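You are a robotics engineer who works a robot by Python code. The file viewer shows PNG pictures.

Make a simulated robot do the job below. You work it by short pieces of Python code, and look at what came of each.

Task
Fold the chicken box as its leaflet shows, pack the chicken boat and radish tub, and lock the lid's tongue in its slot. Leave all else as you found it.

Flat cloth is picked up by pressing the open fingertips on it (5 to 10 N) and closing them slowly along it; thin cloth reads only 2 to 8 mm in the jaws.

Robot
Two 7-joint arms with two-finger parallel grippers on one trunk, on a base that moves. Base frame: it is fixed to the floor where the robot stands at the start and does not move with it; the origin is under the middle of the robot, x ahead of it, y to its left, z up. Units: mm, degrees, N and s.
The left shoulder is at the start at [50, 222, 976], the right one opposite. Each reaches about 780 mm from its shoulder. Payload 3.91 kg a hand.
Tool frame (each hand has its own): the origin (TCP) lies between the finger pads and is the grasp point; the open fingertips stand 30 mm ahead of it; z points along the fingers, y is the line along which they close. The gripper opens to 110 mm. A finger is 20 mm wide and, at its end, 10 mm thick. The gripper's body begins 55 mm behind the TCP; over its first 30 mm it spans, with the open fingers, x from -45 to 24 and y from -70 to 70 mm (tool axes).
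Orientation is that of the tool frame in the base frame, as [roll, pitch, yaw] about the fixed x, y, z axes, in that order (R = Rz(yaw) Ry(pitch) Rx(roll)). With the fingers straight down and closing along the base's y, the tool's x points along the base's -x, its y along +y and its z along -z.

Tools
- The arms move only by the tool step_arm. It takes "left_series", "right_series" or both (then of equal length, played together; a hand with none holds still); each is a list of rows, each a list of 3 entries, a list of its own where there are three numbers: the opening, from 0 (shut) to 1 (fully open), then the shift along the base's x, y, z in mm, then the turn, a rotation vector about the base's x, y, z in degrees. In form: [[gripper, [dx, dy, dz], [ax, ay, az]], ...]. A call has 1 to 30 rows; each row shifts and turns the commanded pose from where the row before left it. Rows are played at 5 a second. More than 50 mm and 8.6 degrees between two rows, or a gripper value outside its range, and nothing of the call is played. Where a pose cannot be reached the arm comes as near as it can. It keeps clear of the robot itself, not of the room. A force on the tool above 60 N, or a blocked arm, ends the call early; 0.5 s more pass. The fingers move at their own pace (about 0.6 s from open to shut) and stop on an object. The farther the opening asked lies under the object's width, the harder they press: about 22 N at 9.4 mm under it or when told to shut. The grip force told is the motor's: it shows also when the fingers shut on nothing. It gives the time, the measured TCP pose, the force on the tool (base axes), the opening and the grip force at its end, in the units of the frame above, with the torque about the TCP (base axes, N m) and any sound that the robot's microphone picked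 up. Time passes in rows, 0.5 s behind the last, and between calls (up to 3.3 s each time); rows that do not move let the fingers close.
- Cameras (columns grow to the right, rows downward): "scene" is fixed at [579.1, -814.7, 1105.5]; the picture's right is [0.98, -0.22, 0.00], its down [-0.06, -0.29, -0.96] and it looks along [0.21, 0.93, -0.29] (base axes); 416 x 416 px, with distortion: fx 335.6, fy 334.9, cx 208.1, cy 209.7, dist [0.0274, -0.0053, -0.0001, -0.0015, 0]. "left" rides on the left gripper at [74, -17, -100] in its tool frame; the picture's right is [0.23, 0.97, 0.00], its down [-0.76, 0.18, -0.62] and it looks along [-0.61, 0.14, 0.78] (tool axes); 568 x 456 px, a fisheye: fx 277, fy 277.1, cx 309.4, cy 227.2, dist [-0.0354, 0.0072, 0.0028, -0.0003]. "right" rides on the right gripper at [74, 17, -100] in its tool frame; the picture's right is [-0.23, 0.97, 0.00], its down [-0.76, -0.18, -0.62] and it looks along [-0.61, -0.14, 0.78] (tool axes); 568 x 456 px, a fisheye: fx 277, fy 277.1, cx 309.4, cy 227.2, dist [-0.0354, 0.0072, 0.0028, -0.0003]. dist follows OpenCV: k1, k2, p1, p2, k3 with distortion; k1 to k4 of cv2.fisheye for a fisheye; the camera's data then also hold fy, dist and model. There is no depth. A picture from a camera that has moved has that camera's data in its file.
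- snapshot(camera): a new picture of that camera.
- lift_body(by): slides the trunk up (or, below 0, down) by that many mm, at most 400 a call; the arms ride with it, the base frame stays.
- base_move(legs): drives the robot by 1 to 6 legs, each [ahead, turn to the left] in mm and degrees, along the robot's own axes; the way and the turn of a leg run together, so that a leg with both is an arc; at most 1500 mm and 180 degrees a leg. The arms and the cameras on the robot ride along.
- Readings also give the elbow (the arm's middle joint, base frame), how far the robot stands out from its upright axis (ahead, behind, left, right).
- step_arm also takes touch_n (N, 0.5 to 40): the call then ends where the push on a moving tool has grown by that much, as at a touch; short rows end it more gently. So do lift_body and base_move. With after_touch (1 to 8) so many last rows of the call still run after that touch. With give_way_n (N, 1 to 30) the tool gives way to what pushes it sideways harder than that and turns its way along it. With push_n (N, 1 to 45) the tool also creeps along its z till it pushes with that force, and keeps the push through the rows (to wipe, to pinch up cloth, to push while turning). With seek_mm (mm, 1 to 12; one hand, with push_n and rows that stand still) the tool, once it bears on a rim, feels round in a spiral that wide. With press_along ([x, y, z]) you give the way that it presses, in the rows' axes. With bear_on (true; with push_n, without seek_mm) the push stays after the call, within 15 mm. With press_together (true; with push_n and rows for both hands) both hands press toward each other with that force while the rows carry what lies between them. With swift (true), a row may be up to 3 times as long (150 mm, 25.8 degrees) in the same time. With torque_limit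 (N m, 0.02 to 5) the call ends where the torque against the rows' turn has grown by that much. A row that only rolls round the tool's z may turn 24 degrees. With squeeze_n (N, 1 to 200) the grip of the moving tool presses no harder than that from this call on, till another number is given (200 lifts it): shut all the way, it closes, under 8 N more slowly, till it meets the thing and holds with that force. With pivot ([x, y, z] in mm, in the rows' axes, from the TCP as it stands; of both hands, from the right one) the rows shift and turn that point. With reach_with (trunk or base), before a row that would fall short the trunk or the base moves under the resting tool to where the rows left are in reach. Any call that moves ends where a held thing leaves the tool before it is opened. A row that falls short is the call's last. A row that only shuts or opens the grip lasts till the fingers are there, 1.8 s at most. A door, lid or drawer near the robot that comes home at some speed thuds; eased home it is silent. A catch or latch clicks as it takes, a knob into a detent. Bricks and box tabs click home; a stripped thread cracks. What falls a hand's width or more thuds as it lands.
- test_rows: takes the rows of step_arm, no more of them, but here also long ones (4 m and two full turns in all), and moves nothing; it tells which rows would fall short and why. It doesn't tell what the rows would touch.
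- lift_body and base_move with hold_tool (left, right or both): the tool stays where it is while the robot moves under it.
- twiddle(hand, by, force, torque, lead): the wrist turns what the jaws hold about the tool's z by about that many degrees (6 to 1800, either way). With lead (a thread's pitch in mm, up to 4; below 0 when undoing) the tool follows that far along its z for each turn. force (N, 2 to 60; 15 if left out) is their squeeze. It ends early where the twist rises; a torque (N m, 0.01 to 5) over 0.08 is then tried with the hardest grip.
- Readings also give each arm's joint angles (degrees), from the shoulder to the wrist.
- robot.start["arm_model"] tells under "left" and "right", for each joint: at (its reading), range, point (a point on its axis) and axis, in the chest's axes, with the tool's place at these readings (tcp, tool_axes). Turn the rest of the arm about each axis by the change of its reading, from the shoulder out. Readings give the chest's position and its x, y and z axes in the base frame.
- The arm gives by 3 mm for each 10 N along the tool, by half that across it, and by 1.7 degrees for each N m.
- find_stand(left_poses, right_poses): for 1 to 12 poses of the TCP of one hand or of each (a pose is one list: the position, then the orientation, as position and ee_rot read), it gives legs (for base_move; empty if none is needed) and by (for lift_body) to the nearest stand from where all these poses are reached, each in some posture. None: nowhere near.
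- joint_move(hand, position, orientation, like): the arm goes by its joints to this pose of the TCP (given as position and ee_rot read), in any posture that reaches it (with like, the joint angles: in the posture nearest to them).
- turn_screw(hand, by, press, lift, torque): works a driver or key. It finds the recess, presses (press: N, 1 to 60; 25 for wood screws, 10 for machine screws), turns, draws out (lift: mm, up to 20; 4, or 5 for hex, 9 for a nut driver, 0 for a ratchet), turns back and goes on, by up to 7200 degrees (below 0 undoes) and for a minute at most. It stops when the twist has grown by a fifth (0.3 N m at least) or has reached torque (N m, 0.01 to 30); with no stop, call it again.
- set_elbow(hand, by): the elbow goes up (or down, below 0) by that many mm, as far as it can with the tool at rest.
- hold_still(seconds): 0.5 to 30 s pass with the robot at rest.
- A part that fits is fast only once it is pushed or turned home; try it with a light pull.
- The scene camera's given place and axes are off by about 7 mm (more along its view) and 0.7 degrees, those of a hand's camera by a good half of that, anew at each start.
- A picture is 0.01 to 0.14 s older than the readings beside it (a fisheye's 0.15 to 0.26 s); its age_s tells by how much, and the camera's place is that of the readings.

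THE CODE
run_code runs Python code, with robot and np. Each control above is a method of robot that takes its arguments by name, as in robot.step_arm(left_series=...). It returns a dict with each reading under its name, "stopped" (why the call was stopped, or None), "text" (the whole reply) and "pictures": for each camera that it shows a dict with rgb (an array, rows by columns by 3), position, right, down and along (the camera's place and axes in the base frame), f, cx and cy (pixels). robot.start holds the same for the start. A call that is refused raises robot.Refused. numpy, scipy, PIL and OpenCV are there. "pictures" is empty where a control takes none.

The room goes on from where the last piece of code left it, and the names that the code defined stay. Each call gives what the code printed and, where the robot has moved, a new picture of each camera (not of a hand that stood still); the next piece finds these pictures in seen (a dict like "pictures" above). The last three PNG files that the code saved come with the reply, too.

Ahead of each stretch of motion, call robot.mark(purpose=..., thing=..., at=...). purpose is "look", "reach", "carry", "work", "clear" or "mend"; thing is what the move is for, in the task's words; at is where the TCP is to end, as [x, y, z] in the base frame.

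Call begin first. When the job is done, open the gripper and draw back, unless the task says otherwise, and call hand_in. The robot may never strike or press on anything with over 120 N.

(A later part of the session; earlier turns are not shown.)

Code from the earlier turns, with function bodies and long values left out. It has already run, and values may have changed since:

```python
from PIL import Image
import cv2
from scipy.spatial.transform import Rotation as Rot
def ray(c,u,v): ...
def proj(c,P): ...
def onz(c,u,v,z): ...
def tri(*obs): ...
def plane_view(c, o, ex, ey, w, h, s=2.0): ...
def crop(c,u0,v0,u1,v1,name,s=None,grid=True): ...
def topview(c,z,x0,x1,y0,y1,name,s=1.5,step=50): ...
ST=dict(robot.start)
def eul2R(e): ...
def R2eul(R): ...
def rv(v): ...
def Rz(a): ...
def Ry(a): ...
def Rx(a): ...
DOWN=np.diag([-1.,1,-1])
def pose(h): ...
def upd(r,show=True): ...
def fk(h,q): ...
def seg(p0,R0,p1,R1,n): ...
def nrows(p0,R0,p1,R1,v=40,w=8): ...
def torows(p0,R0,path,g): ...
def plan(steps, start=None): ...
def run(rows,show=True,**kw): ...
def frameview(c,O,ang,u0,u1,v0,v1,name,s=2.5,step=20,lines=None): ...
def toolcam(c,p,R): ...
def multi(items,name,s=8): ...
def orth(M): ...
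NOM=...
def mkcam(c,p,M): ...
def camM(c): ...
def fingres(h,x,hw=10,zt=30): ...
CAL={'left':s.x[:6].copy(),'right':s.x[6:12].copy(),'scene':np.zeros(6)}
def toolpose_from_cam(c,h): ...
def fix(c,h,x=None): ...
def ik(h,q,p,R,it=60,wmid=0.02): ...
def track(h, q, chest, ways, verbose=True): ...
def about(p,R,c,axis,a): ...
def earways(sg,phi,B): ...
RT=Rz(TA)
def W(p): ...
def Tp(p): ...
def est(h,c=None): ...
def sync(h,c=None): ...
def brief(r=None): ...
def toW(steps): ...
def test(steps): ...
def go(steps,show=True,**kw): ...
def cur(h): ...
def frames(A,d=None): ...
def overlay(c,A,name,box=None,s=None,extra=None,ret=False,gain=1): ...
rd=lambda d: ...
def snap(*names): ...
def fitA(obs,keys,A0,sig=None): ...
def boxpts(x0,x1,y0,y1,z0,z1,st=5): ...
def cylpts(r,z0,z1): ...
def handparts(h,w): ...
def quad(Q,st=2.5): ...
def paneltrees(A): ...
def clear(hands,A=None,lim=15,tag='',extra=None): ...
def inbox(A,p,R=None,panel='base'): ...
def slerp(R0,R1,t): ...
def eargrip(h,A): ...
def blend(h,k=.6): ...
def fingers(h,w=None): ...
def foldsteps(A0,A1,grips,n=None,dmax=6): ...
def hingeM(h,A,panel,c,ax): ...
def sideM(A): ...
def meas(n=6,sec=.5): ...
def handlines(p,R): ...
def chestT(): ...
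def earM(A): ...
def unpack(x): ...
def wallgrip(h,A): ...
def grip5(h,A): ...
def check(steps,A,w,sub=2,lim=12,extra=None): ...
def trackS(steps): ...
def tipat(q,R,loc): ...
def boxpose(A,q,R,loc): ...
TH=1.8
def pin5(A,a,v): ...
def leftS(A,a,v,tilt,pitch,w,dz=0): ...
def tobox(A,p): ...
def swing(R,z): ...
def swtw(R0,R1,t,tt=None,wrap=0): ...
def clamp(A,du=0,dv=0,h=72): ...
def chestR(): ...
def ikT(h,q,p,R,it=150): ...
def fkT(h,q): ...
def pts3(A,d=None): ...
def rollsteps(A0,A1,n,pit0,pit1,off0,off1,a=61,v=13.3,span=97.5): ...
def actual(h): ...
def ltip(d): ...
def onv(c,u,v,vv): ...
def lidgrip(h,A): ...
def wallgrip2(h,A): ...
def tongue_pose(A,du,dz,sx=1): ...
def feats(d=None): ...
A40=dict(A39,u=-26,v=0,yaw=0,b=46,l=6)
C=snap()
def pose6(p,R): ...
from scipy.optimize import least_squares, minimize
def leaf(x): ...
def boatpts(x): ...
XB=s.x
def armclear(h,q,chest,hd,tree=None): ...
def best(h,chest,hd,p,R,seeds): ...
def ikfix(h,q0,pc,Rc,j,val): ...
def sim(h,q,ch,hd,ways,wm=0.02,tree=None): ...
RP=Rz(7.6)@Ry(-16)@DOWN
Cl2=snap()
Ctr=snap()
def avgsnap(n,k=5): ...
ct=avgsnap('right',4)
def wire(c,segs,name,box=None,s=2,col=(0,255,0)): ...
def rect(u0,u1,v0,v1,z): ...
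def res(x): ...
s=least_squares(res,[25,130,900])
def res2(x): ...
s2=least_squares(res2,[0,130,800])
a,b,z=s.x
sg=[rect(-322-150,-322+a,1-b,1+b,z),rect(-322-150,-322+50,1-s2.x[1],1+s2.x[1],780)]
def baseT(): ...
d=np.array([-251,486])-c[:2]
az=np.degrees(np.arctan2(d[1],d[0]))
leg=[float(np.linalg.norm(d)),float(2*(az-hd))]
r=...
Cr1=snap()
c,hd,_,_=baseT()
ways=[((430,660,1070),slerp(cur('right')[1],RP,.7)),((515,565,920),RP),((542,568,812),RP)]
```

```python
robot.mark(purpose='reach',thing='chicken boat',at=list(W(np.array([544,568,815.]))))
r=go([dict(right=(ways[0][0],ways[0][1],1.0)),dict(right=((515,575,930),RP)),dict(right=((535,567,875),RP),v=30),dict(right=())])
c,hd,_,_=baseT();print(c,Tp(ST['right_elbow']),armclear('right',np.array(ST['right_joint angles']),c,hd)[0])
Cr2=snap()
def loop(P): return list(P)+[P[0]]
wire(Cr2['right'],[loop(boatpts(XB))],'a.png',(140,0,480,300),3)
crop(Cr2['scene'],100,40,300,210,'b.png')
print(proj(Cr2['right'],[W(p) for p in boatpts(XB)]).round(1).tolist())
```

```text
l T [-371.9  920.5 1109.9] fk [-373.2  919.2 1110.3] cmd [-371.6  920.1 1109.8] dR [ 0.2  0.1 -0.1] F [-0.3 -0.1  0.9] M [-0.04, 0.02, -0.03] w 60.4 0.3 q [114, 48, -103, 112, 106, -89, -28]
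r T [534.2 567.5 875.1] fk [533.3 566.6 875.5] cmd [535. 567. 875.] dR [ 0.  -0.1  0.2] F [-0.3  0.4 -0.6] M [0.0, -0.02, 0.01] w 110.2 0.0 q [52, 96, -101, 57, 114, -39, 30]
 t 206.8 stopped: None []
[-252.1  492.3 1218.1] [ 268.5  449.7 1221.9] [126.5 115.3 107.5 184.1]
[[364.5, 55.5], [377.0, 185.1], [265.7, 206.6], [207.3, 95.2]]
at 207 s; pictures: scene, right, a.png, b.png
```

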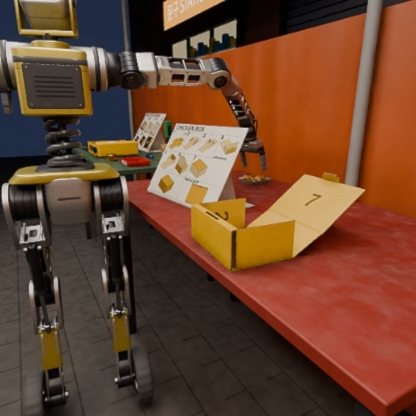

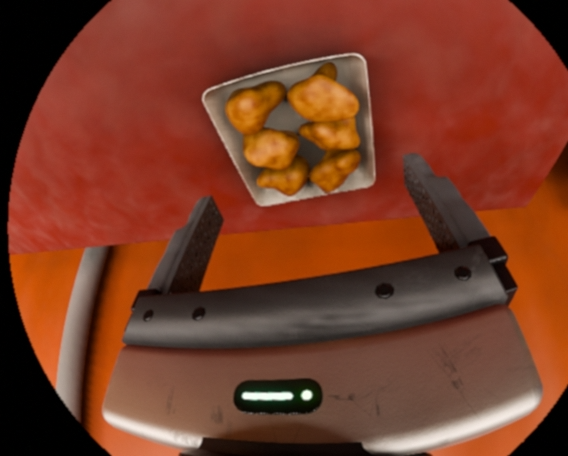

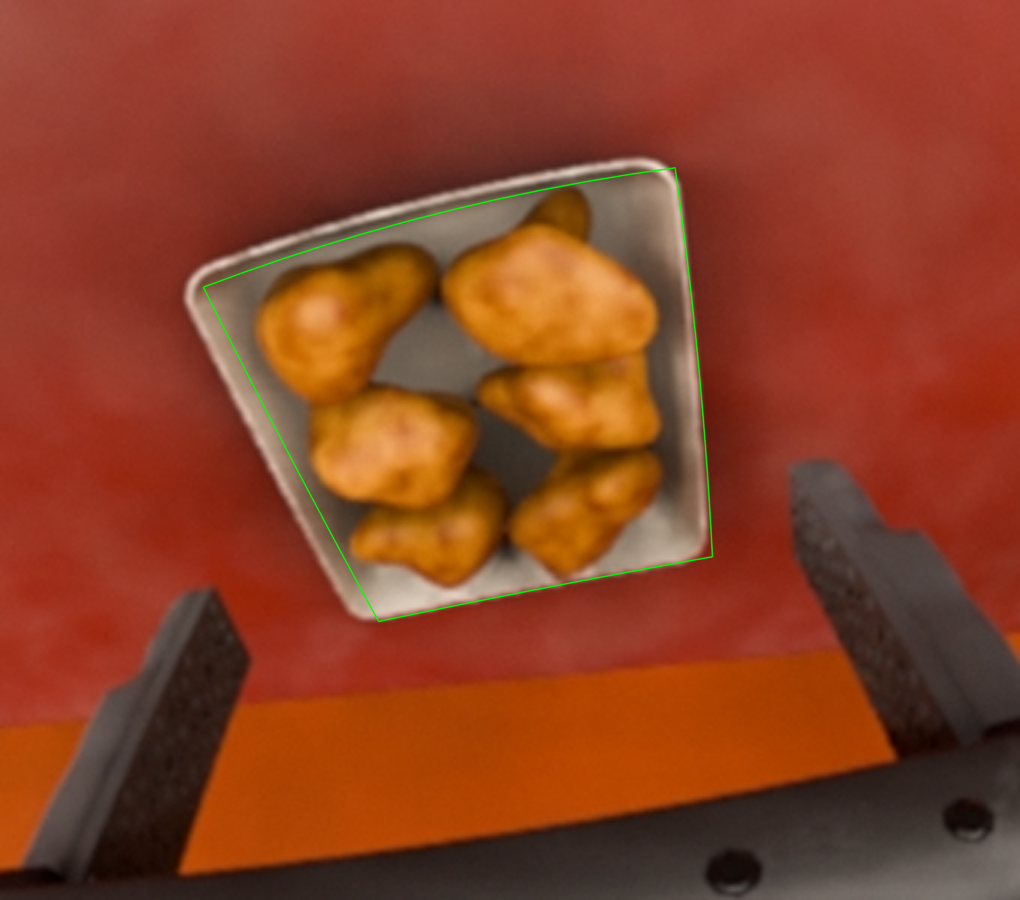

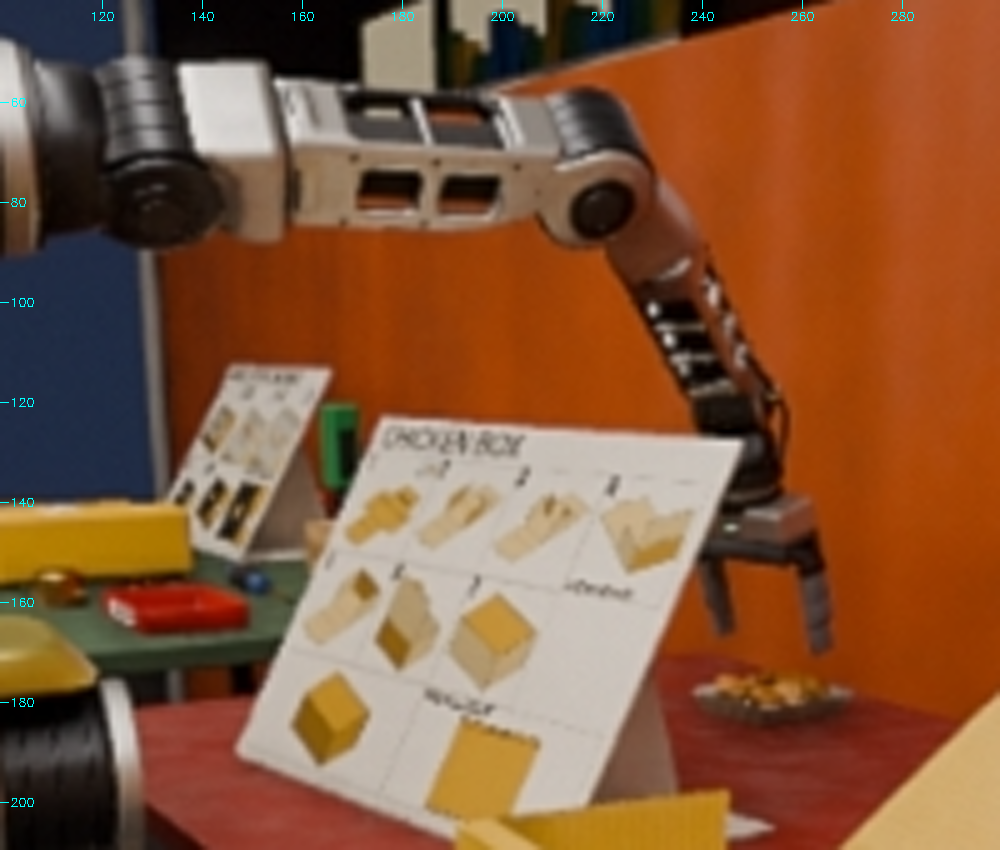

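```python
from scipy.ndimage import map_coordinates
def edgepts(c,P0,P1,out,feat,n=14,rad=8,t0=.15,t1=.85):
    F=feat(c['rgb'].astype(float));res=[]
    for t in np.linspace(t0,t1,n):
        p=P0+(P1-P0)*t;a=proj(c,W(p))[0];tg=proj(c,W(p+(P1-P0)*.01))[0]-a;nn=np.array([-tg[1],tg[0]]);nn/=np.linalg.norm(nn)
        if nn@(proj(c,W(p+out))[0]-a)<0:nn=-nn
        s=np.arange(-rad,rad+.01,.1);v=map_coordinates(F,[a[1]+nn[1]*s,a[0]+nn[0]*s],order=1)
        bg=v[-10:].mean();th=(bg+v.max())/2;i=np.where(v>th)[0].max();res.append(a+nn*s[i])
    return np.array(res)
def boatedges(c,x,rad):
    P=boatpts(x);m=P.mean(0);return [edgepts(c,P[i],P[(i+1)%4],((P[i]+P[(i+1)%4])/2-m)*.02,lambda im:im[...,1]+im[...,2],rad=rad) for i in range(4)]
views=[(Cr2['right'],10),(Cr1['right'],3),(Cl2['left'],2.5),(C['left'],2.5)]
E=[boatedges(c,XB,rad) for c,rad in views]
def resv(x,c,Es):
    r=[]
    for i,e in enumerate(Es):
        Q=(np.array([Tp(onz(c,u,v,x[5])) for u,v in e])-[x[0],x[1],0])@Rz(x[2])
        r.append([Q[:,1]-x[4]/2,Q[:,0]-x[3]/2,-Q[:,1]-x[4]/2,-Q[:,0]-x[3]/2][i])
    return np.concatenate(r)
for (c,_),Es in zip(views,E):
    for z in(797,800,803):
        s=least_squares(lambda x:resv(np.r_[x,z],c,Es),XB[:5],loss='soft_l1');print(z,s.x.round(1),np.abs(s.fun).mean().round(2))
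```

```text
797 [546.9 565.5   6.9 117.4 103. ] 0.12
800 [544.6 565.6   6.9 115.1 101. ] 0.12
803 [542.4 565.8   6.9 112.8  99. ] 0.12
797 [546.8 569.3   7.2 118.2 103.8] 0.3
800 [543.8 571.1   7.2 117.3 103. ] 0.3
803 [540.9 572.9   7.2 116.5 102.2] 0.3
797 [549.8 569.8   7.  118.5 102.8] 0.66
800 [548.1 567.4   7.  117.9 102.2] 0.65
803 [546.4 565.1   7.  117.2 101.7] 0.65
797 [549.1 569.    7.1 118.8 103.3] 0.58
800 [547.1 566.2   7.1 118.1 102.6] 0.58
803 [545.  563.4   7.1 117.4 102. ] 0.57
at 207 s; pictures: none, as the robot has not moved
```

```python
XB=np.array([546.3,565.6,6.9,116.8,102.4,797.8])
RP=Rz(6.9)@Ry(-16)@DOWN
PG=np.array([XB[0],XB[1],797.8])-RP[:,2]*18;print(PG)
r=go([dict(right=(PG+[-1,0,22],RP),v=20),dict(right=())])
c,hd,_,_=baseT();print(c,Tp(ST['right_elbow']),armclear('right',np.array(ST['right_joint angles']),c,hd)[0])
Cr3=snap('right');cc=Cr3['right'];Es=boatedges(cc,XB,7)
pt,Rt=toolpose_from_cam(robot.snapshot(camera='right')['pictures']['right'],'right')
def toolof(c,h):
    x=CAL[h];R=camM(c)@np.linalg.inv(rv(x[3:6])@NOM[h][1]);return Tp(c['position']-R@(NOM[h][0]+x[:3])),RT.T@R
p,R=toolof(cc,'right');print(p,Rot.from_matrix(R@RP.T).as_rotvec(degrees=True))
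for z in(796,798,800):
    s=least_squares(lambda x:resv(np.r_[x,z],cc,Es),XB[:5],loss='cauchy',f_scale=.3);print(z,s.x.round(1),np.median(np.abs(s.fun)).round(2),'in tool',(R.T@(np.r_[s.x[:2],z]-p)).round(1))
fg=[[p+R@[x,s_*55,z] for x,z in((9.5,-40),(9.5,30),(-9.5,30),(-9.5,-40))] for s_ in(1,-1)]
wire(cc,[loop(boatpts(np.r_[s.x,800]))]+fg,'a.png',(140,40,480,320),3)
```

```text
[541.4 565.  815.1]
l T [-371.7  920.5 1109.9] fk [-372.6  919.1 1110.3] cmd [-371.6  920.1 1109.8] dR [ 0.2  0.1 -0.1] F [-0.  -0.7  0.2] M [0.02, -0.02, -0.01] w 60.4 0.1 q [114, 48, -103, 112, 106, -89, -28]
r T [539.8 564.2 837.3] fk [539.4 563.6 837.9] cmd [540.4 565.  837.1] dR [ 0.1 -0.2  0.2] F [ 0.7 -0.3 -0.3] M [-0.01, -0.01, 0.0] w 110.2 0.1 q [48, 88, -106, 48, 128, -35, 23]
 t 207.7 stopped: None []
[-252.   492.4 1218.1] [ 270.8  477.2 1195.4] [103.3  91.5  88.6 195.8]
[539.7 563.8 838.1] [ 0.  -0.1  0. ]
796 [549.7 564.5   6.6 118.8 104.1] 0.09 in tool [ 2.1 -0.5 43.3]
798 [547.8 564.6   6.6 116.8 102.3] 0.09 in tool [ 3.3 -0.2 40.8]
800 [546.  564.7   6.6 114.8 100.6] 0.09 in tool [ 4.5  0.1 38.4]
at 208 s; pictures: scene, right, a.png
```

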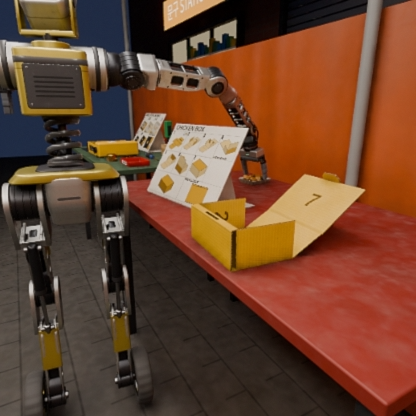

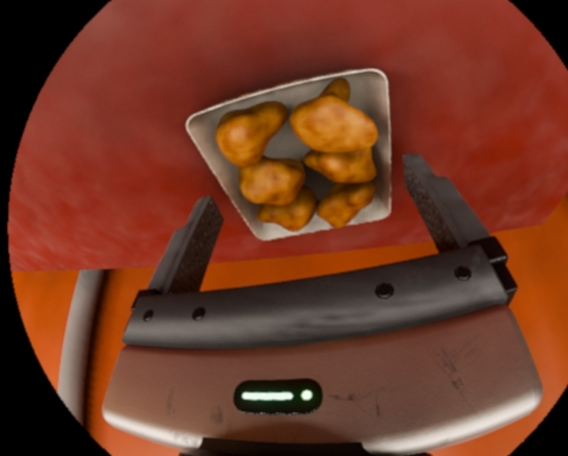

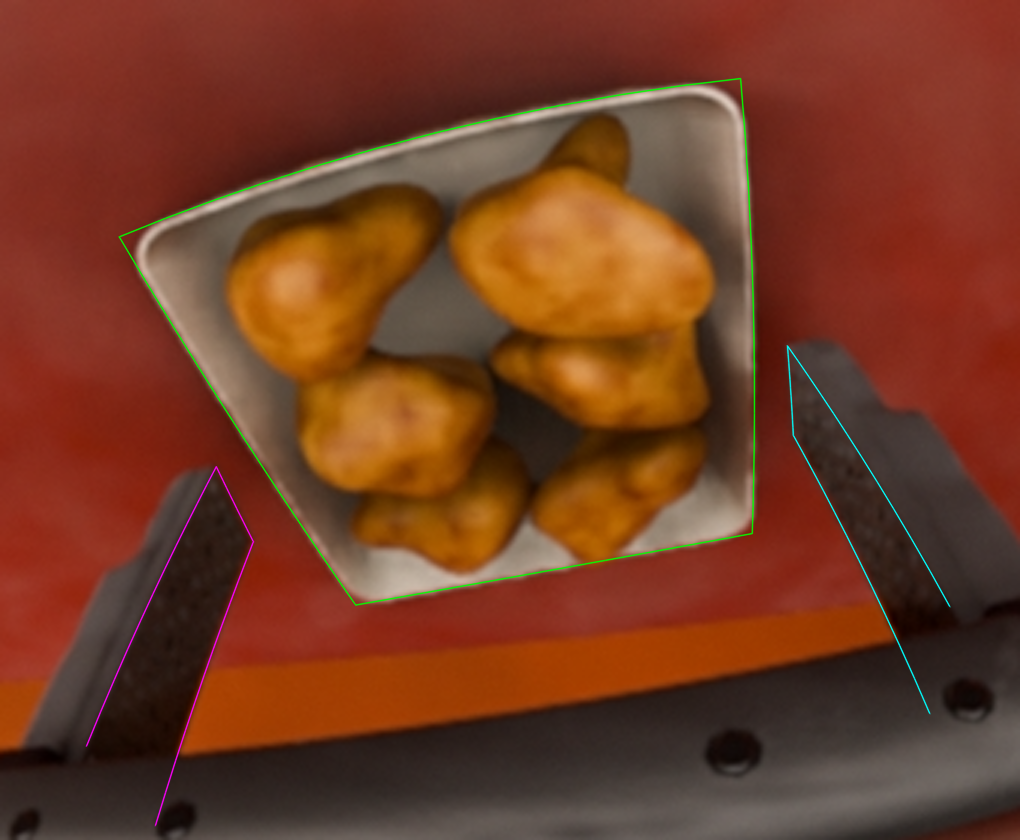

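```python
PG=cur('right')[0]+[2.5,0.1,-22.5]
r=go([dict(right=(PG,RP),v=6)],touch_n=4)
if not r['stopped']:
    r=go([dict(right=(None,None,0.0))],squeeze_n=14)
    print(ST['right_grip_width'])
    if 94<ST['right_grip_width']<106 and not r['stopped']:
        robot.mark(purpose='carry',thing='chicken boat',at=list(W(np.array([65,-40,820.]))))
        r=go([dict(right=(PG+[-1,0,8],RP),n=2),dict(right=(PG+[-8,0,50],RP),v=15),dict(right=()),dict(right=())])
        print(ST['right_mean force'])
Cr4=snap();cc=Cr4['right'];p,R=toolof(cc,'right')
Image.fromarray(cv2.resize(cc['rgb'],None,fx=2,fy=2,interpolation=cv2.INTER_CUBIC)).save('a.png');crop(Cr4['scene'],200,110,300,200,'b.png')
```

```text
l T [-371.7  920.6 1109.8] fk [-372.6  919.1 1110.3] cmd [-371.6  920.1 1109.8] dR [ 0.2  0.1 -0.1] F [ 0.1 -0.3 -0.2] M [0.02, -0.02, 0.0] w 60.4 0.0 q [114, 48, -103, 112, 106, -89, -28]
r T [541.5 564.1 815. ] fk [541.6 563.7 816. ] cmd [542.9 565.1 814.6] dR [ 0.1 -0.1  0.2] F [ 0.4  0.5 -0.1] M [0.03, 0.02, 0.01] w 110.2 0.1 q [44, 84, -107, 42, 137, -33, 17]
 t 209.1 stopped: None []
l T [-371.8  920.6 1109.9] fk [-372.6  919.1 1110.3] cmd [-371.6  920.1 1109.8] dR [ 0.2  0.1 -0.1] F [-0.7  0.8  0.2] M [0.03, 0.04, 0.05] w 60.4 0.0 q [114, 48, -103, 112, 106, -89, -28]
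r T [541.8 564.  815.2] fk [541.1 563.7 815.4] cmd [542.9 565.1 814.6] dR [ 0.1 -0.2 -0.1] F [-0.6  0.2  0. ] M [0.01, -0.03, 0.0] w 99.5 12.8 q [44, 83, -107, 42, 137, -33, 17]
 t 210.0 stopped: None []
99.5
l T [-371.3  920.7 1109.8] fk [-372.1  919.3 1110.3] cmd [-371.6  920.1 1109.8] dR [ 0.3  0.4 -0.1] F [ 0.  -0.2  0. ] M [-0.05, 0.02, 0.01] w 60.4 0.0 q [114, 48, -103, 112, 106, -89, -28]
r T [534.2 565.1 865. ] fk [534.5 564.4 866.4] cmd [534.9 565.1 864.6] dR [ 0.1 -0.1 -0.1] F [-0.2  0.8 -1.3] M [0.03, 0.0, -0.02] w 99.5 12.7 q [51, 94, -102, 56, 117, -38, 30]
 t 211.6 stopped: None []
[-0.44, -0.22, -1.78]
at 212 s; pictures: scene, right, a.png, b.png
```

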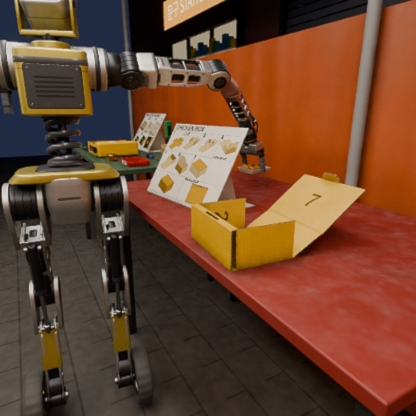

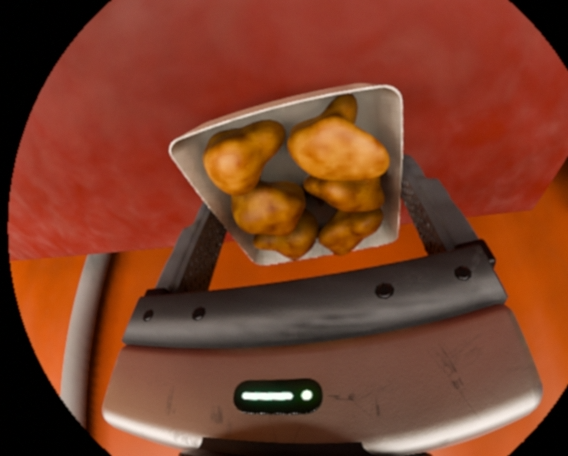

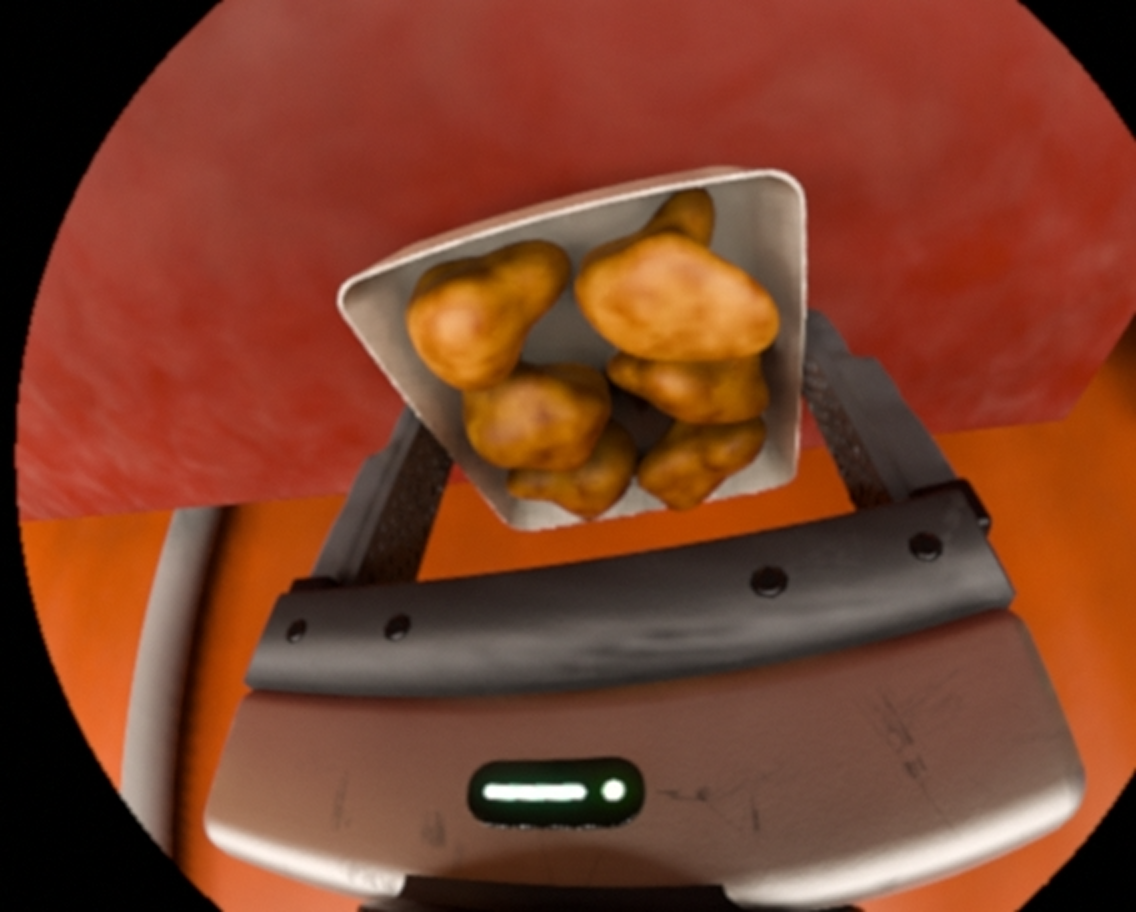

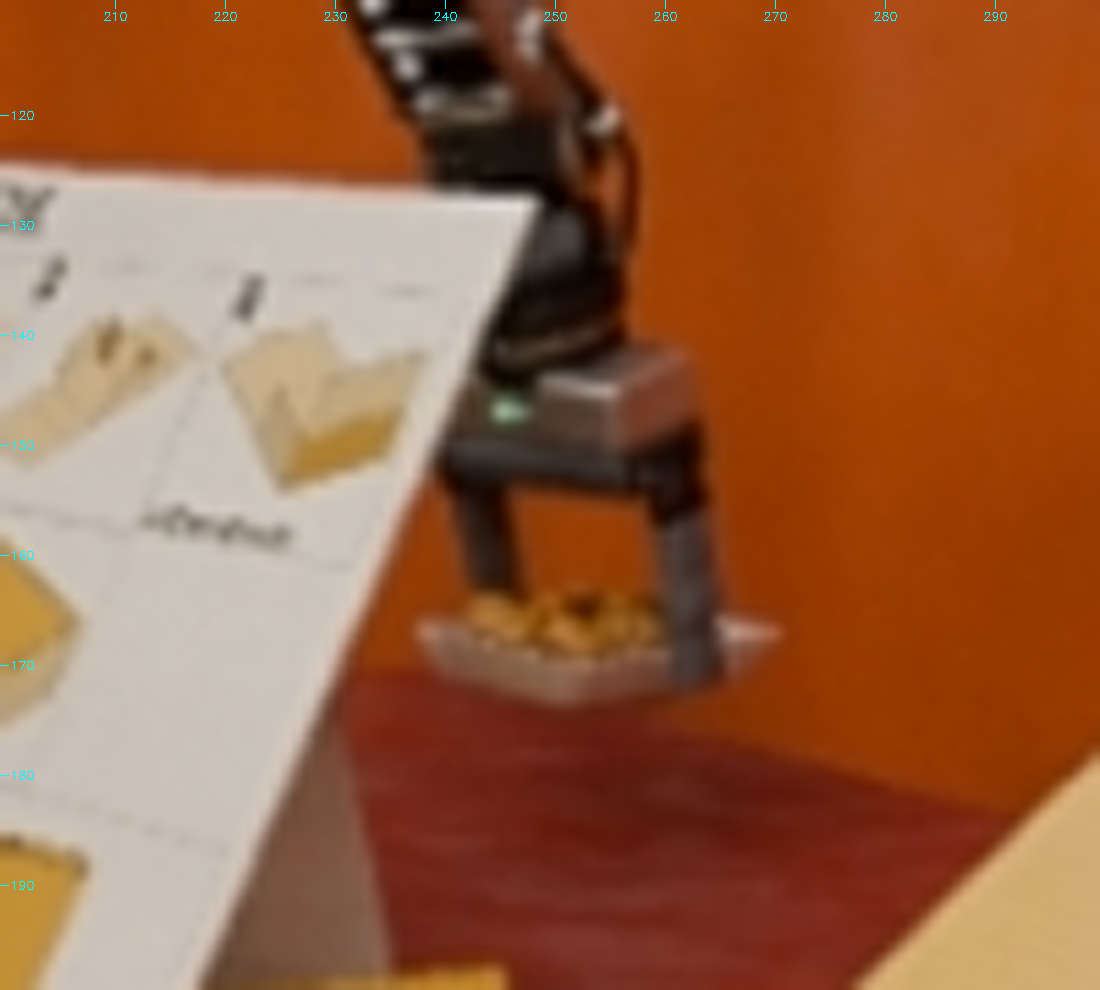

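```python
Es=boatedges(cc,np.r_[p[0]+6,p[1]+.5,6.7,116.8,102.3,p[2]-17.5],6)
def resb(x,c,Es,use=(0,1,2)):
    Rb=Rz(x[3])@Ry(x[4]);r=[]
    for i in use:
        for u,v in Es[i]:
            o,d=ray(c,u,v);o=Rb.T@(Tp(o)-x[:3]);d=Rb.T@RT.T@d;Q=o-d*o[2]/d[2]
            r.append([Q[1]-51.15,Q[0]-58.4,-Q[1]-51.15,-Q[0]-58.4][i])
    return np.array(r)
Es[3]=np.array([(372,267),(450,236),(550,207),(650,184),(750,170)])/2-.25
s=least_squares(lambda x:resb(x,cc,Es,(0,1,2,3)),np.r_[p+[6,0,-17.5],6.7,0],loss='cauchy',f_scale=.3);print(s.x.round(1),(s.x[:3]-p).round(1),np.median(np.abs(s.fun)))
BT=(R.T@(s.x[:3]-p),R.T@Rz(s.x[3])@Ry(s.x[4]));print(BT[0])
c,hd,_,_=baseT()
RC=Rz(35)@Ry(-16)@DOWN;RB=Ry(-16)@DOWN
ways=[((480,600,1060),RP),((420,680,1115),slerp(RP,RC,.5)),((330,800,1120),RC)]
q=sim('right',np.array(ST['right_joint angles']),c,hd,ways)
sim('right',q,(-322,0,1218),0,[((70,0,990),RB),((58,26,930),RB),((56,26,818),RB)])
test([dict(right=(p_,R_,0.0)) for p_,R_ in ways])
```

```text
[540.3 564.7 849.5   6.8  -0.3] [  5.6   0.1 -16.9] 0.23164788783376622
[-0.7 -0.6 17.8]
r [480.0, 600.0, 1060.0] [53, 115, -68, 84, 94, -69, 48] err 0.0 dq 10 margin 32 elbow [237.0, 382.0, 1289.0] clr 118
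r [420.0, 680.0, 1115.0] [52, 111, -51, 93, 91, -81, 48] err 0.0 dq 6 margin 34 elbow [247.0, 401.0, 1283.0] clr 149
r [330.0, 800.0, 1120.0] [51, 86, -32, 98, 76, -99, 53] err 0.0 dq 8 margin 16 elbow [274.0, 497.0, 1211.0] clr 108
r [70.0, 0.0, 990.0] [63, 14, -72, 110, 52, -107, 84] err 0.0 dq 7 margin 8 elbow [-7.0, -276.0, 1092.0] clr 221
r [58.0, 26.0, 930.0] [59, 11, -80, 105, 45, -100, 86] err 0.0 dq 4 margin 15 elbow [-17.0, -258.0, 1068.0] clr 186
r [56.0, 26.0, 818.0] [50, 11, -88, 94, 35, -85, 85] err 0.0 dq 5 margin 30 elbow [-44.0, -257.0, 1029.0] clr 157
13 every row is in reach
at 212 s; pictures: scene
```

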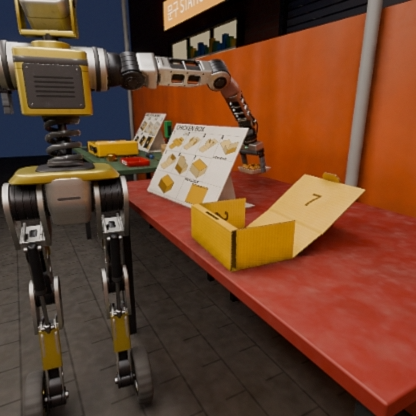

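```python
robot.mark(purpose='carry',thing='chicken boat',at=list(W(np.array([56,26,818.]))))
p0=cur('right')[0]
r=go([dict(right=(p0+[-4,2,18],RP),n=1),dict(right=ways[0],v=34),dict(right=ways[1],v=32),dict(right=((342,784,1120),RC),v=32),dict(right=ways[2],v=14)])
print(chestT(),Tp(ST['right_elbow']))
ok=not r['stopped'] and ST['right_grip_width']>97 and Tp(ST['right_position'])[2]>1112 and Tp(ST['right_elbow'])[2]>1160
if ok:
    c,hd,_,_=baseT()
    d=c[:2]-np.array([-323,-12]);az=np.degrees(np.arctan2(d[1],d[0]));leg=[-float(np.linalg.norm(d)),float(2*(az-hd))];print(leg)
    r=upd(robot.base_move(legs=[leg,[0,-(hd+leg[1])*0.993]]),False);sync('left');sync('right');brief(r);print(baseT(),Tp(ST['right_elbow']))
```

```text
l T [-371.6  920.5 1109.9] fk [-372.6  918.7 1109.8] cmd [-371.6  920.1 1109.8] dR [ 0.2 -0.  -0.2] F [-0.8 -0.1  0.2] M [-0.01, -0.04, -0.02] w 60.4 0.1 q [114, 48, -103, 112, 106, -89, -29]
r T [ 330.4  798.7 1122.5] fk [ 329.6  798.3 1122.3] cmd [ 330.  800. 1120.] dR [0.2 0.  0.2] F [ 0.6  0.2 -1.6] M [0.01, -0.03, 0.0] w 99.5 12.7 q [54, 87, -36, 98, 77, -99, 53]
 t 215.7 stopped: None []
[-251.8  492.4 1217.6] [ 272.9  495.5 1211.7]
[-509.4056096821217, 1.7888160824868748]
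l T [  79.5  173.9 1108.9] fk [  78.5  174.3 1109.9] cmd [  79.   174.1 1109.4] dR [0. 0. 0.] F [-0.6  0.5 -0.3] M [0.0, 0.0, 0.01] w 60.4 0.0 q [114, 48, -103, 112, 106, -89, -28]
r T [  76.8 -538.1 1122.1] fk [  77.2 -539.  1122. ] cmd [  77.  -538.6 1122.1] dR [0. 0. 0.] F [-0.1 -0.3 -1.4] M [-0.01, -0.03, 0.0] w 99.5 13.1 q [54, 87, -36, 98, 77, -99, 53]
 t 222.3 stopped: None []
(array([-321.7,  -15.9, 1217.3]), np.float64(0.7102748540290443), array([-323.6,  -15.7]), 0.8000000000000007) [-233.7 -531.4 1213.3]
at 222 s; pictures: scene, right, left
```

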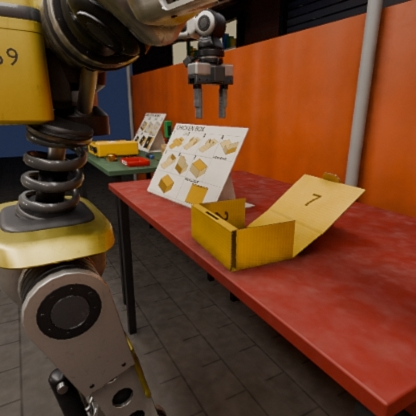

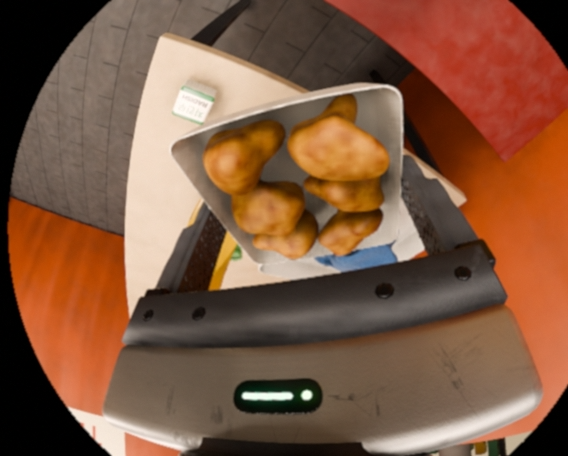

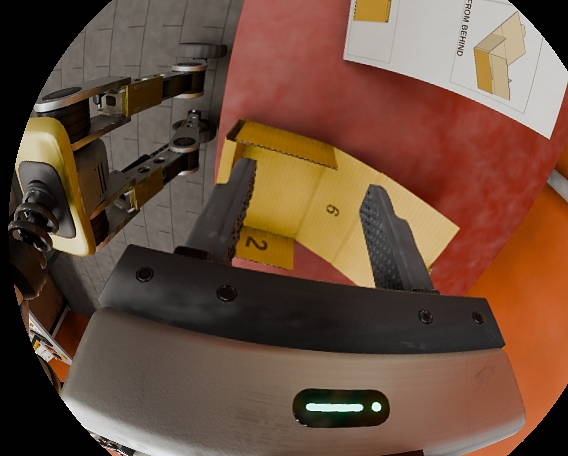

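```python
Cb=snap()
print(A40)
crop(Cb['right'],160,65,235,135,'a.png')
A41=dict(A40,b=40,l=0,t=72)
overlay(Cb['left'],A41,'b.png',(200,100,480,300),4)
overlay(Cb['scene'],A41,'c.png',(180,160,375,285),6)
```

```text
{'u': -26, 'v': 0, 'yaw': 0, 'z': 782.4, 'pitch': 0, 'roll': 0.0, 'sl': np.float64(88.64652117397131), 'sr': np.float64(91.57411766855599), 'el': 80, 'er': 80, 'f': np.float64(91.39864545018148), 's': np.float64(90.04532227325541), 'i': np.float64(88.55603227656312), 'b': 46, 'l': 6, 't': 72}
at 222 s; pictures: a.png, b.png, c.png
```

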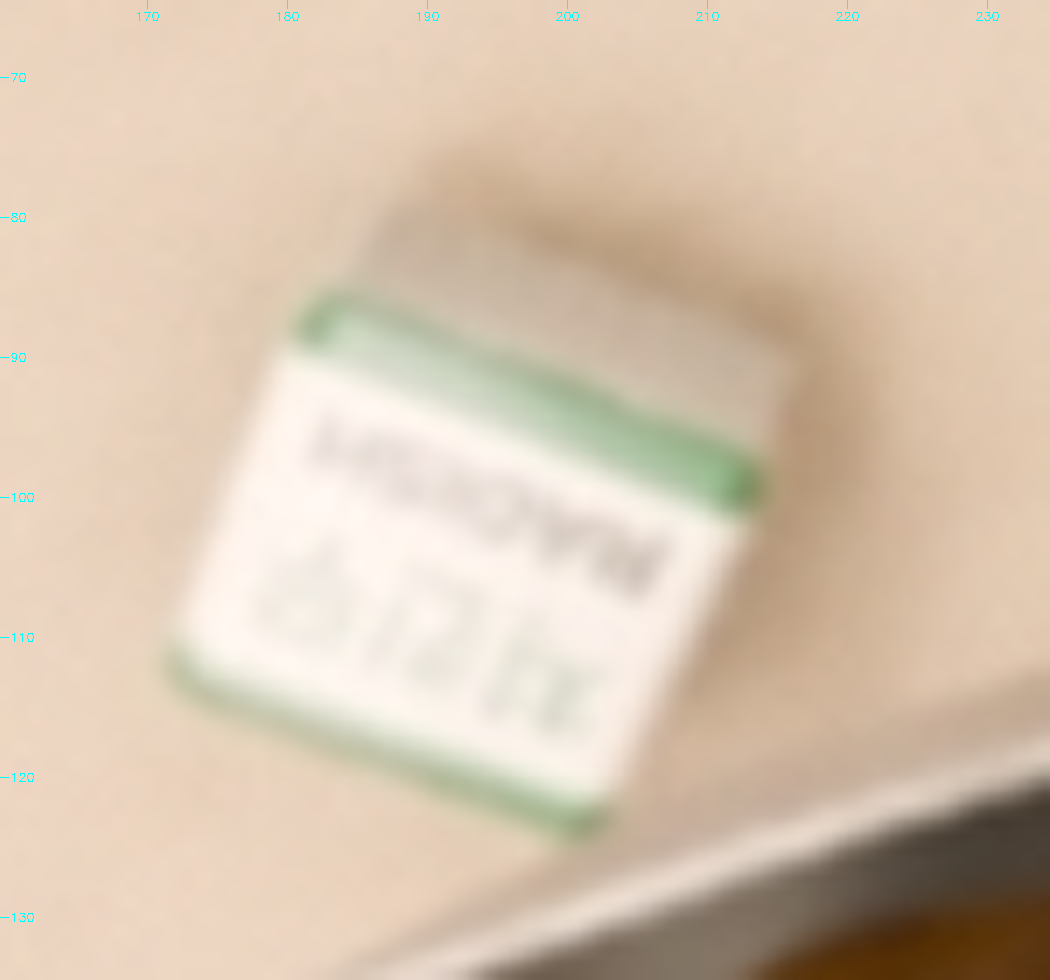

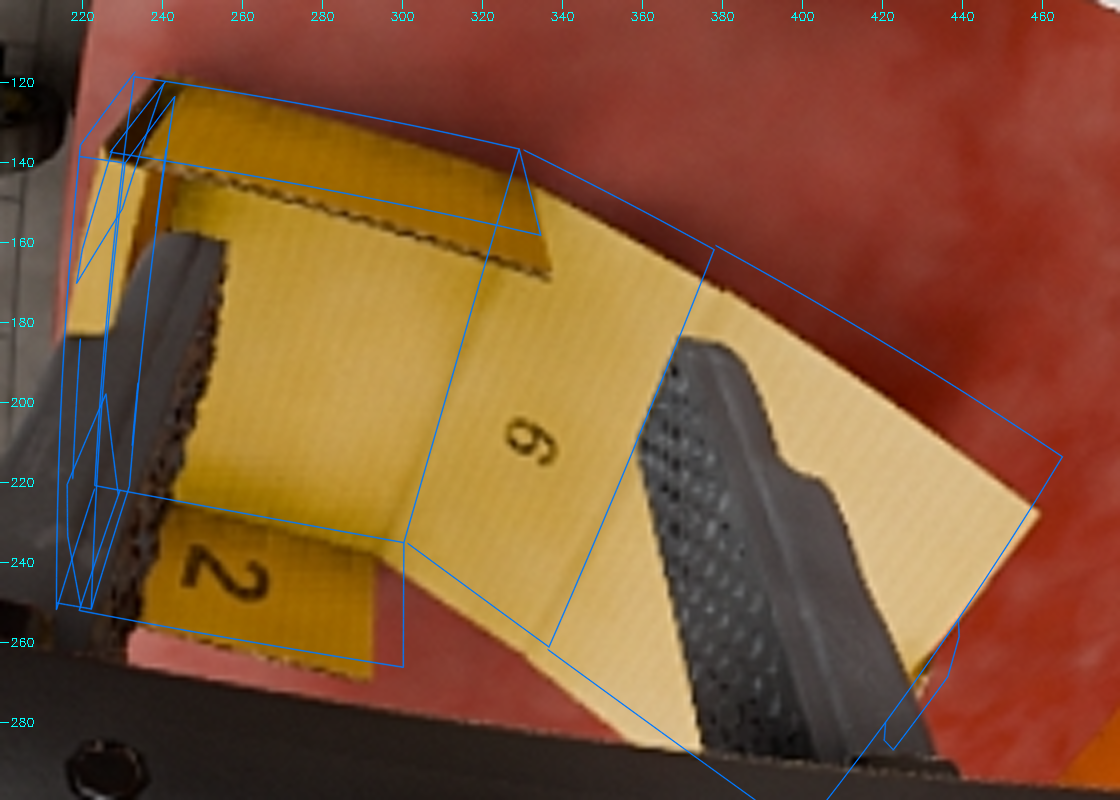

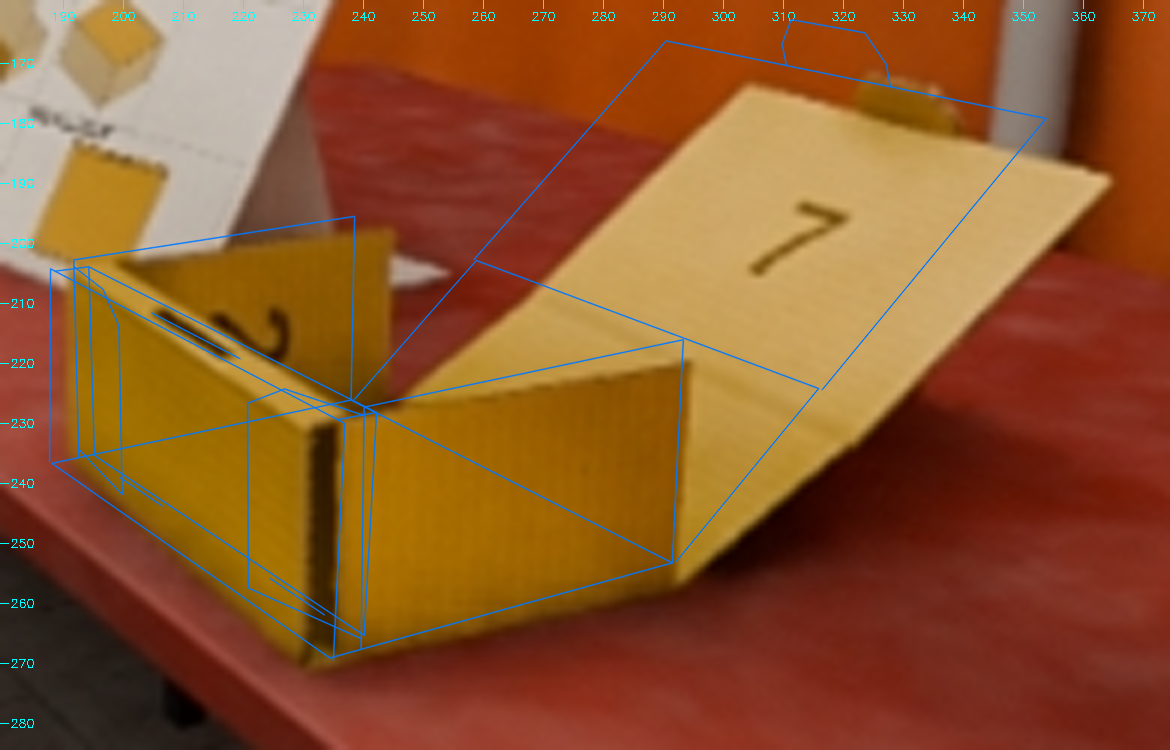

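```python
print(list(feats().keys()),TH)
oL={'fTL_':(224.75,136.75),'sideBL':(337.25,169.5),'sideBR':(292.75,269),'baseBR':(295.75,238.25),'lidL':(459.75,228),'l0L':(381.25,172.25)}
oS={'lidL':(304.3,173.3),'lidR':(365,189),'sideBL':(245.2,197.7),'sideBR_':(294.7,219.7),'baseBR_':(292.7,257),'f0R_':(230,270.3),'fTR_':(230.8,231.2),'fTL_':(190.5,203.3),'f0L_':(190.8,235),'l0R':(322.3,233.3)}
K=['u','v','yaw','b','l']
AL=fitA([(Cb['left'],oL)],K,A41);AS=fitA([(Cb['scene'],oS)],K,A41)
A41=fitA([(Cb['left'],oL),(Cb['scene'],oS)],K+['sl','sr'],A41)
overlay(Cb['left'],A41,'b.png',(200,100,480,300),4)
overlay(Cb['scene'],A41,'c.png',(180,160,375,285),6)
# tub top corners from two views
T1=[(142.3,94.5),(174.3,99.8),(168.7,124),(139.3,118.8)];T2=[(181.2,84.3),(215.2,96.8),(201.7,125.5),(170.2,113.8)]
TB=np.array([Tp(tri((ct,*a),(Cb['right'],*b))[0]) for a,b in zip(T1,T2)]);print(TB.round(1),[tri((ct,*a),(Cb['right'],*b))[1] for a,b in zip(T1,T2)])
for z in(820,830,840):
  for c_,T_ in((ct,T1),(Cb['right'],T2)):
    P=np.array([Tp(onz(c_,*a,z)) for a in T_]);d=P[1]-P[0]+P[2]-P[3];print(z,P.mean(0).round(1),np.linalg.norm(P-np.roll(P,1,0),axis=1).round(1),np.degrees(np.arctan2(d[1],d[0])).round(1))
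```

```text
['slotIL', 'slotOL', 'baseFL', 'baseBL', 'notchL', 'sideBL', 'sideFL', 'side0L', 'ear0L', 'earAL', 'earBL', 'earCL', 'earDL', 'f0L', 'fTL', 's0L', 's1L', 'tsL', 'iEL', 'b0L', 'bTL', 'l0L', 'lidL', 't0L', 't1L', 't2L', 'slotIR', 'slotOR', 'baseFR', 'baseBR', 'notchR', 'sideBR', 'sideFR', 'side0R', 'ear0R', 'earAR', 'earBR', 'earCR', 'earDR', 'f0R', 'fTR', 's0R', 's1R', 'tsR', 'iER', 'b0R', 'bTR', 'l0R', 'lidR', 't0R', 't1R', 't2R'] 1.8
{'u': -26.1, 'v': 0.1, 'yaw': -5.0, 'z': 782.4, 'pitch': 0.0, 'roll': 0.0, 'sl': 88.6, 'sr': 91.6, 'el': 80.0, 'er': 80.0, 'f': 91.4, 's': 90.0, 'i': 88.6, 'b': 33.1, 'l': 6.2, 't': 72.0}
res [[-0.0, -0.1], [0.5, -0.8], [0.7, 1.3], [-1.5, 0.8], [-0.3, -0.1], [-0.2, -0.0]]
{'u': -25.8, 'v': 1.4, 'yaw': -5.8, 'z': 782.4, 'pitch': 0.0, 'roll': 0.0, 'sl': 88.6, 'sr': 91.6, 'el': 80.0, 'er': 80.0, 'f': 91.4, 's': 90.0, 'i': 88.6, 'b': 29.1, 'l': 9.4, 't': 72.0}
res [[-0.2, -0.1], [0.4, -0.0], [-0.3, -1.5], [0.0, -0.9], [-0.6, 0.3], [-0.6, 0.2], [0.4, -0.4], [0.5, 0.3], [-0.1, 0.6], [0.4, -0.1]]
{'u': -26.4, 'v': 0.4, 'yaw': -5.5, 'z': 782.4, 'pitch': 0.0, 'roll': 0.0, 'sl': 89.2, 'sr': 92.7, 'el': 80.0, 'er': 80.0, 'f': 91.4, 's': 90.0, 'i': 88.6, 'b': 29.7, 'l': 8.3, 't': 72.0}
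res [[0.4, -0.2], [0.4, 0.4], [0.1, 0.8], [-2.3, 1.0], [-0.8, -0.9], [0.6, 0.2], [-0.7, -0.0], [0.1, -0.1], [-0.6, -1.4], [-0.4, -1.1], [-0.5, 0.3], [-0.3, 0.4], [0.7, -0.3], [0.2, 0.5], [-0.4, 0.8], [0.2, -0.5]]
[[ -39.4 -650.3  845.8]
 [  15.7 -651.7  846.1]
 [  13.5 -702.5  852.4]
 [ -41.  -700.7  851.3]] [[2.4, 2.4], [1.5, 1.5], [1.4, 1.4], [2.4, 2.4]]
820 [ -20.  -702.6  820. ] [60.1 60.1 61.4 60.3] -2.6
820 [ -13.5 -695.7  820. ] [58.5 58.1 59.5 58.3] -1.9
830 [ -18.1 -693.3  830. ] [58.5 58.6 59.8 58.7] -2.6
830 [ -12.6 -689.4  830. ] [56.9 56.6 57.9 56.8] -1.9
840 [ -16.2 -684.   840. ] [56.9 57.  58.1 57.1] -2.6
840 [ -11.7 -683.   840. ] [55.4 55.1 56.4 55.3] -1.9
at 222 s; pictures: b.png, c.png
```

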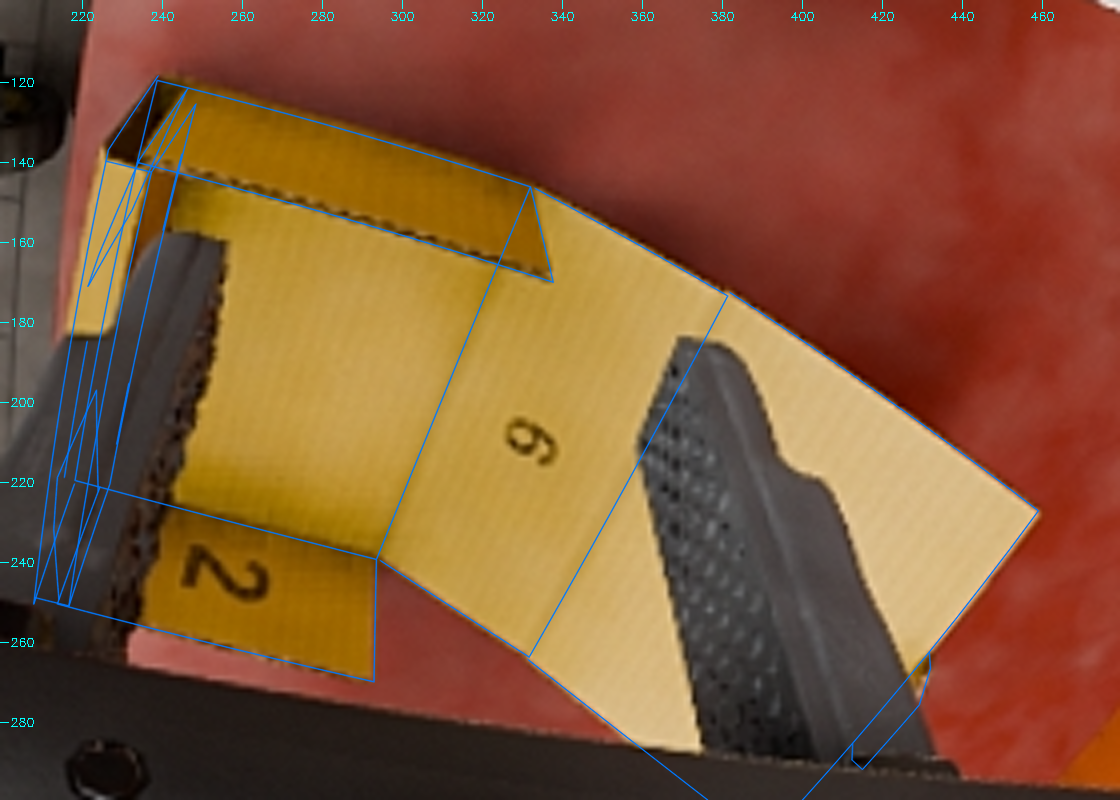

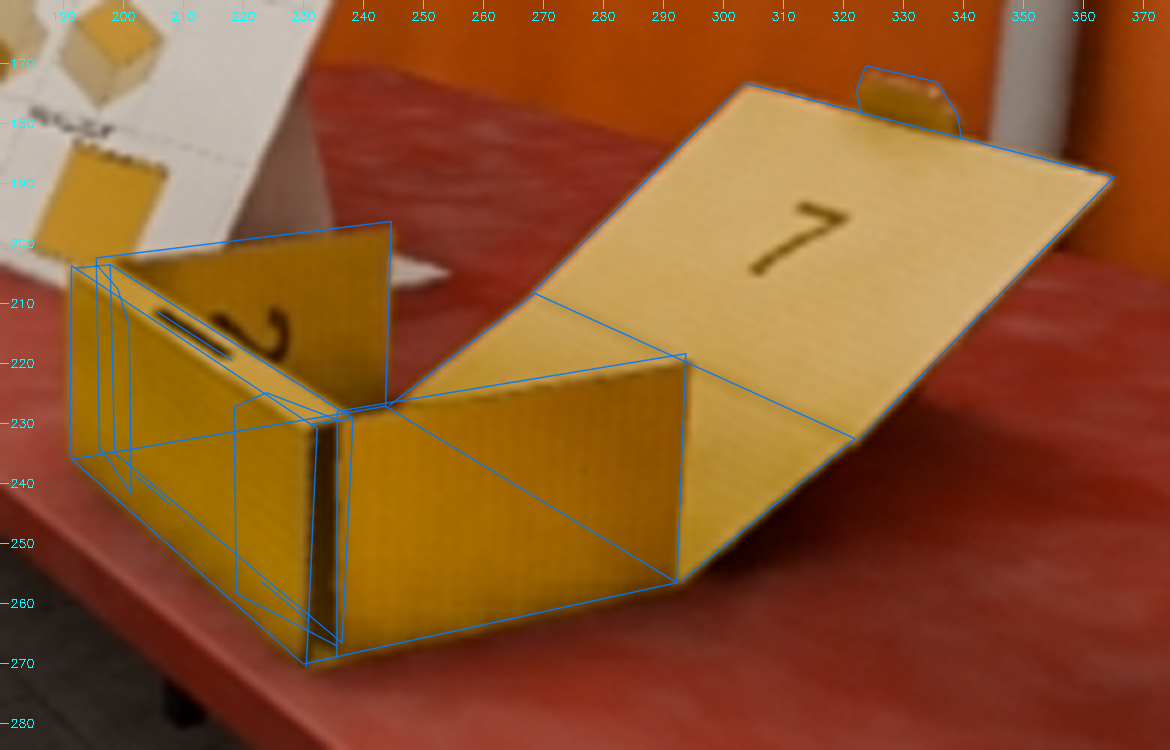

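```python
A41.update(u=-26.3,v=.3,yaw=-5.3,b=30.5,l=8)
Rb=Rz(A41['yaw']);RB=Rb@Ry(-16)@DOWN
def bx(A,u,v,h): return np.array([A['u'],A['v'],A['z']])+Rz(A['yaw'])@np.array([u,v,h],float)
PB=bx(A41,89,28,17.6)-RB@BT[0];print(PB)
R0=cur('right')[1];p0=cur('right')[0]
steps=[dict(right=(p0+[0,18,-2],slerp(R0,RB,.02)),n=1),dict(right=((68,-120,1005),slerp(R0,RB,.8)),v=36),dict(right=(PB+[0,-25,140],RB),v=30),dict(right=(PB+[0,0,112],RB),v=16),dict(right=())]
check(steps+[dict(right=(PB,RB))],A41,dict(left=60,right=107),sub=2,lim=25);test(steps+[dict(right=(PB,RB))])
r=go(steps)
Cb3=snap()
overlay(Cb3['right'],A41,'a.png',None,2)
p,R=toolof(Cb3['right'],'right');bc=p+R@BT[0]
overlay(Cb3['left'],A41,'b.png',(160,80,440,300),4,extra=[loop(boatpts([bc[0],bc[1],-5.3,116.8,102.3,bc[2]]))])
```

```text
[ 59.5  21.1 816.9]
0.0 hands 537
0.1 hands 528
1.0 hands 360
1.1 hands 185
2.0 hands 133
2.1 hands 84
3.0 hands 74
3.1 hands 66
4.0 hands 66
4.1 hands 66
5.0 r.f+-sl 11; hands 91
5.1 r.f+-table 5; r.f+-base 3; r.f+-sl 7; r.f--table 5; r.f--base 3; r.body-s 25; r.body-i 25; r.body-sl 21; r.cam-f 17; r.cam-s 17; hands 100
25 every row is in reach
l T [  79.5  173.7 1109.2] fk [  78.8  173.2 1109.8] cmd [  79.   174.1 1109.4] dR [ 0.  -0.1 -0. ] F [ 0.5  0.3 -0.3] M [0.02, 0.0, -0.01] w 60.4 0.1 q [114, 48, -103, 112, 106, -89, -28]
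r T [ 58.2  21.1 929.1] fk [ 59.3  20.8 928.9] cmd [ 59.5  21.1 928.9] dR [ 0.2 -0.1  0.1] F [-0.2 -0.3 -2. ] M [0.01, 0.02, 0.01] w 99.5 12.6 q [66, 9, -87, 103, 51, -96, 97]
 t 227.0 stopped: None []
at 227 s; pictures: scene, right, a.png, b.png
```

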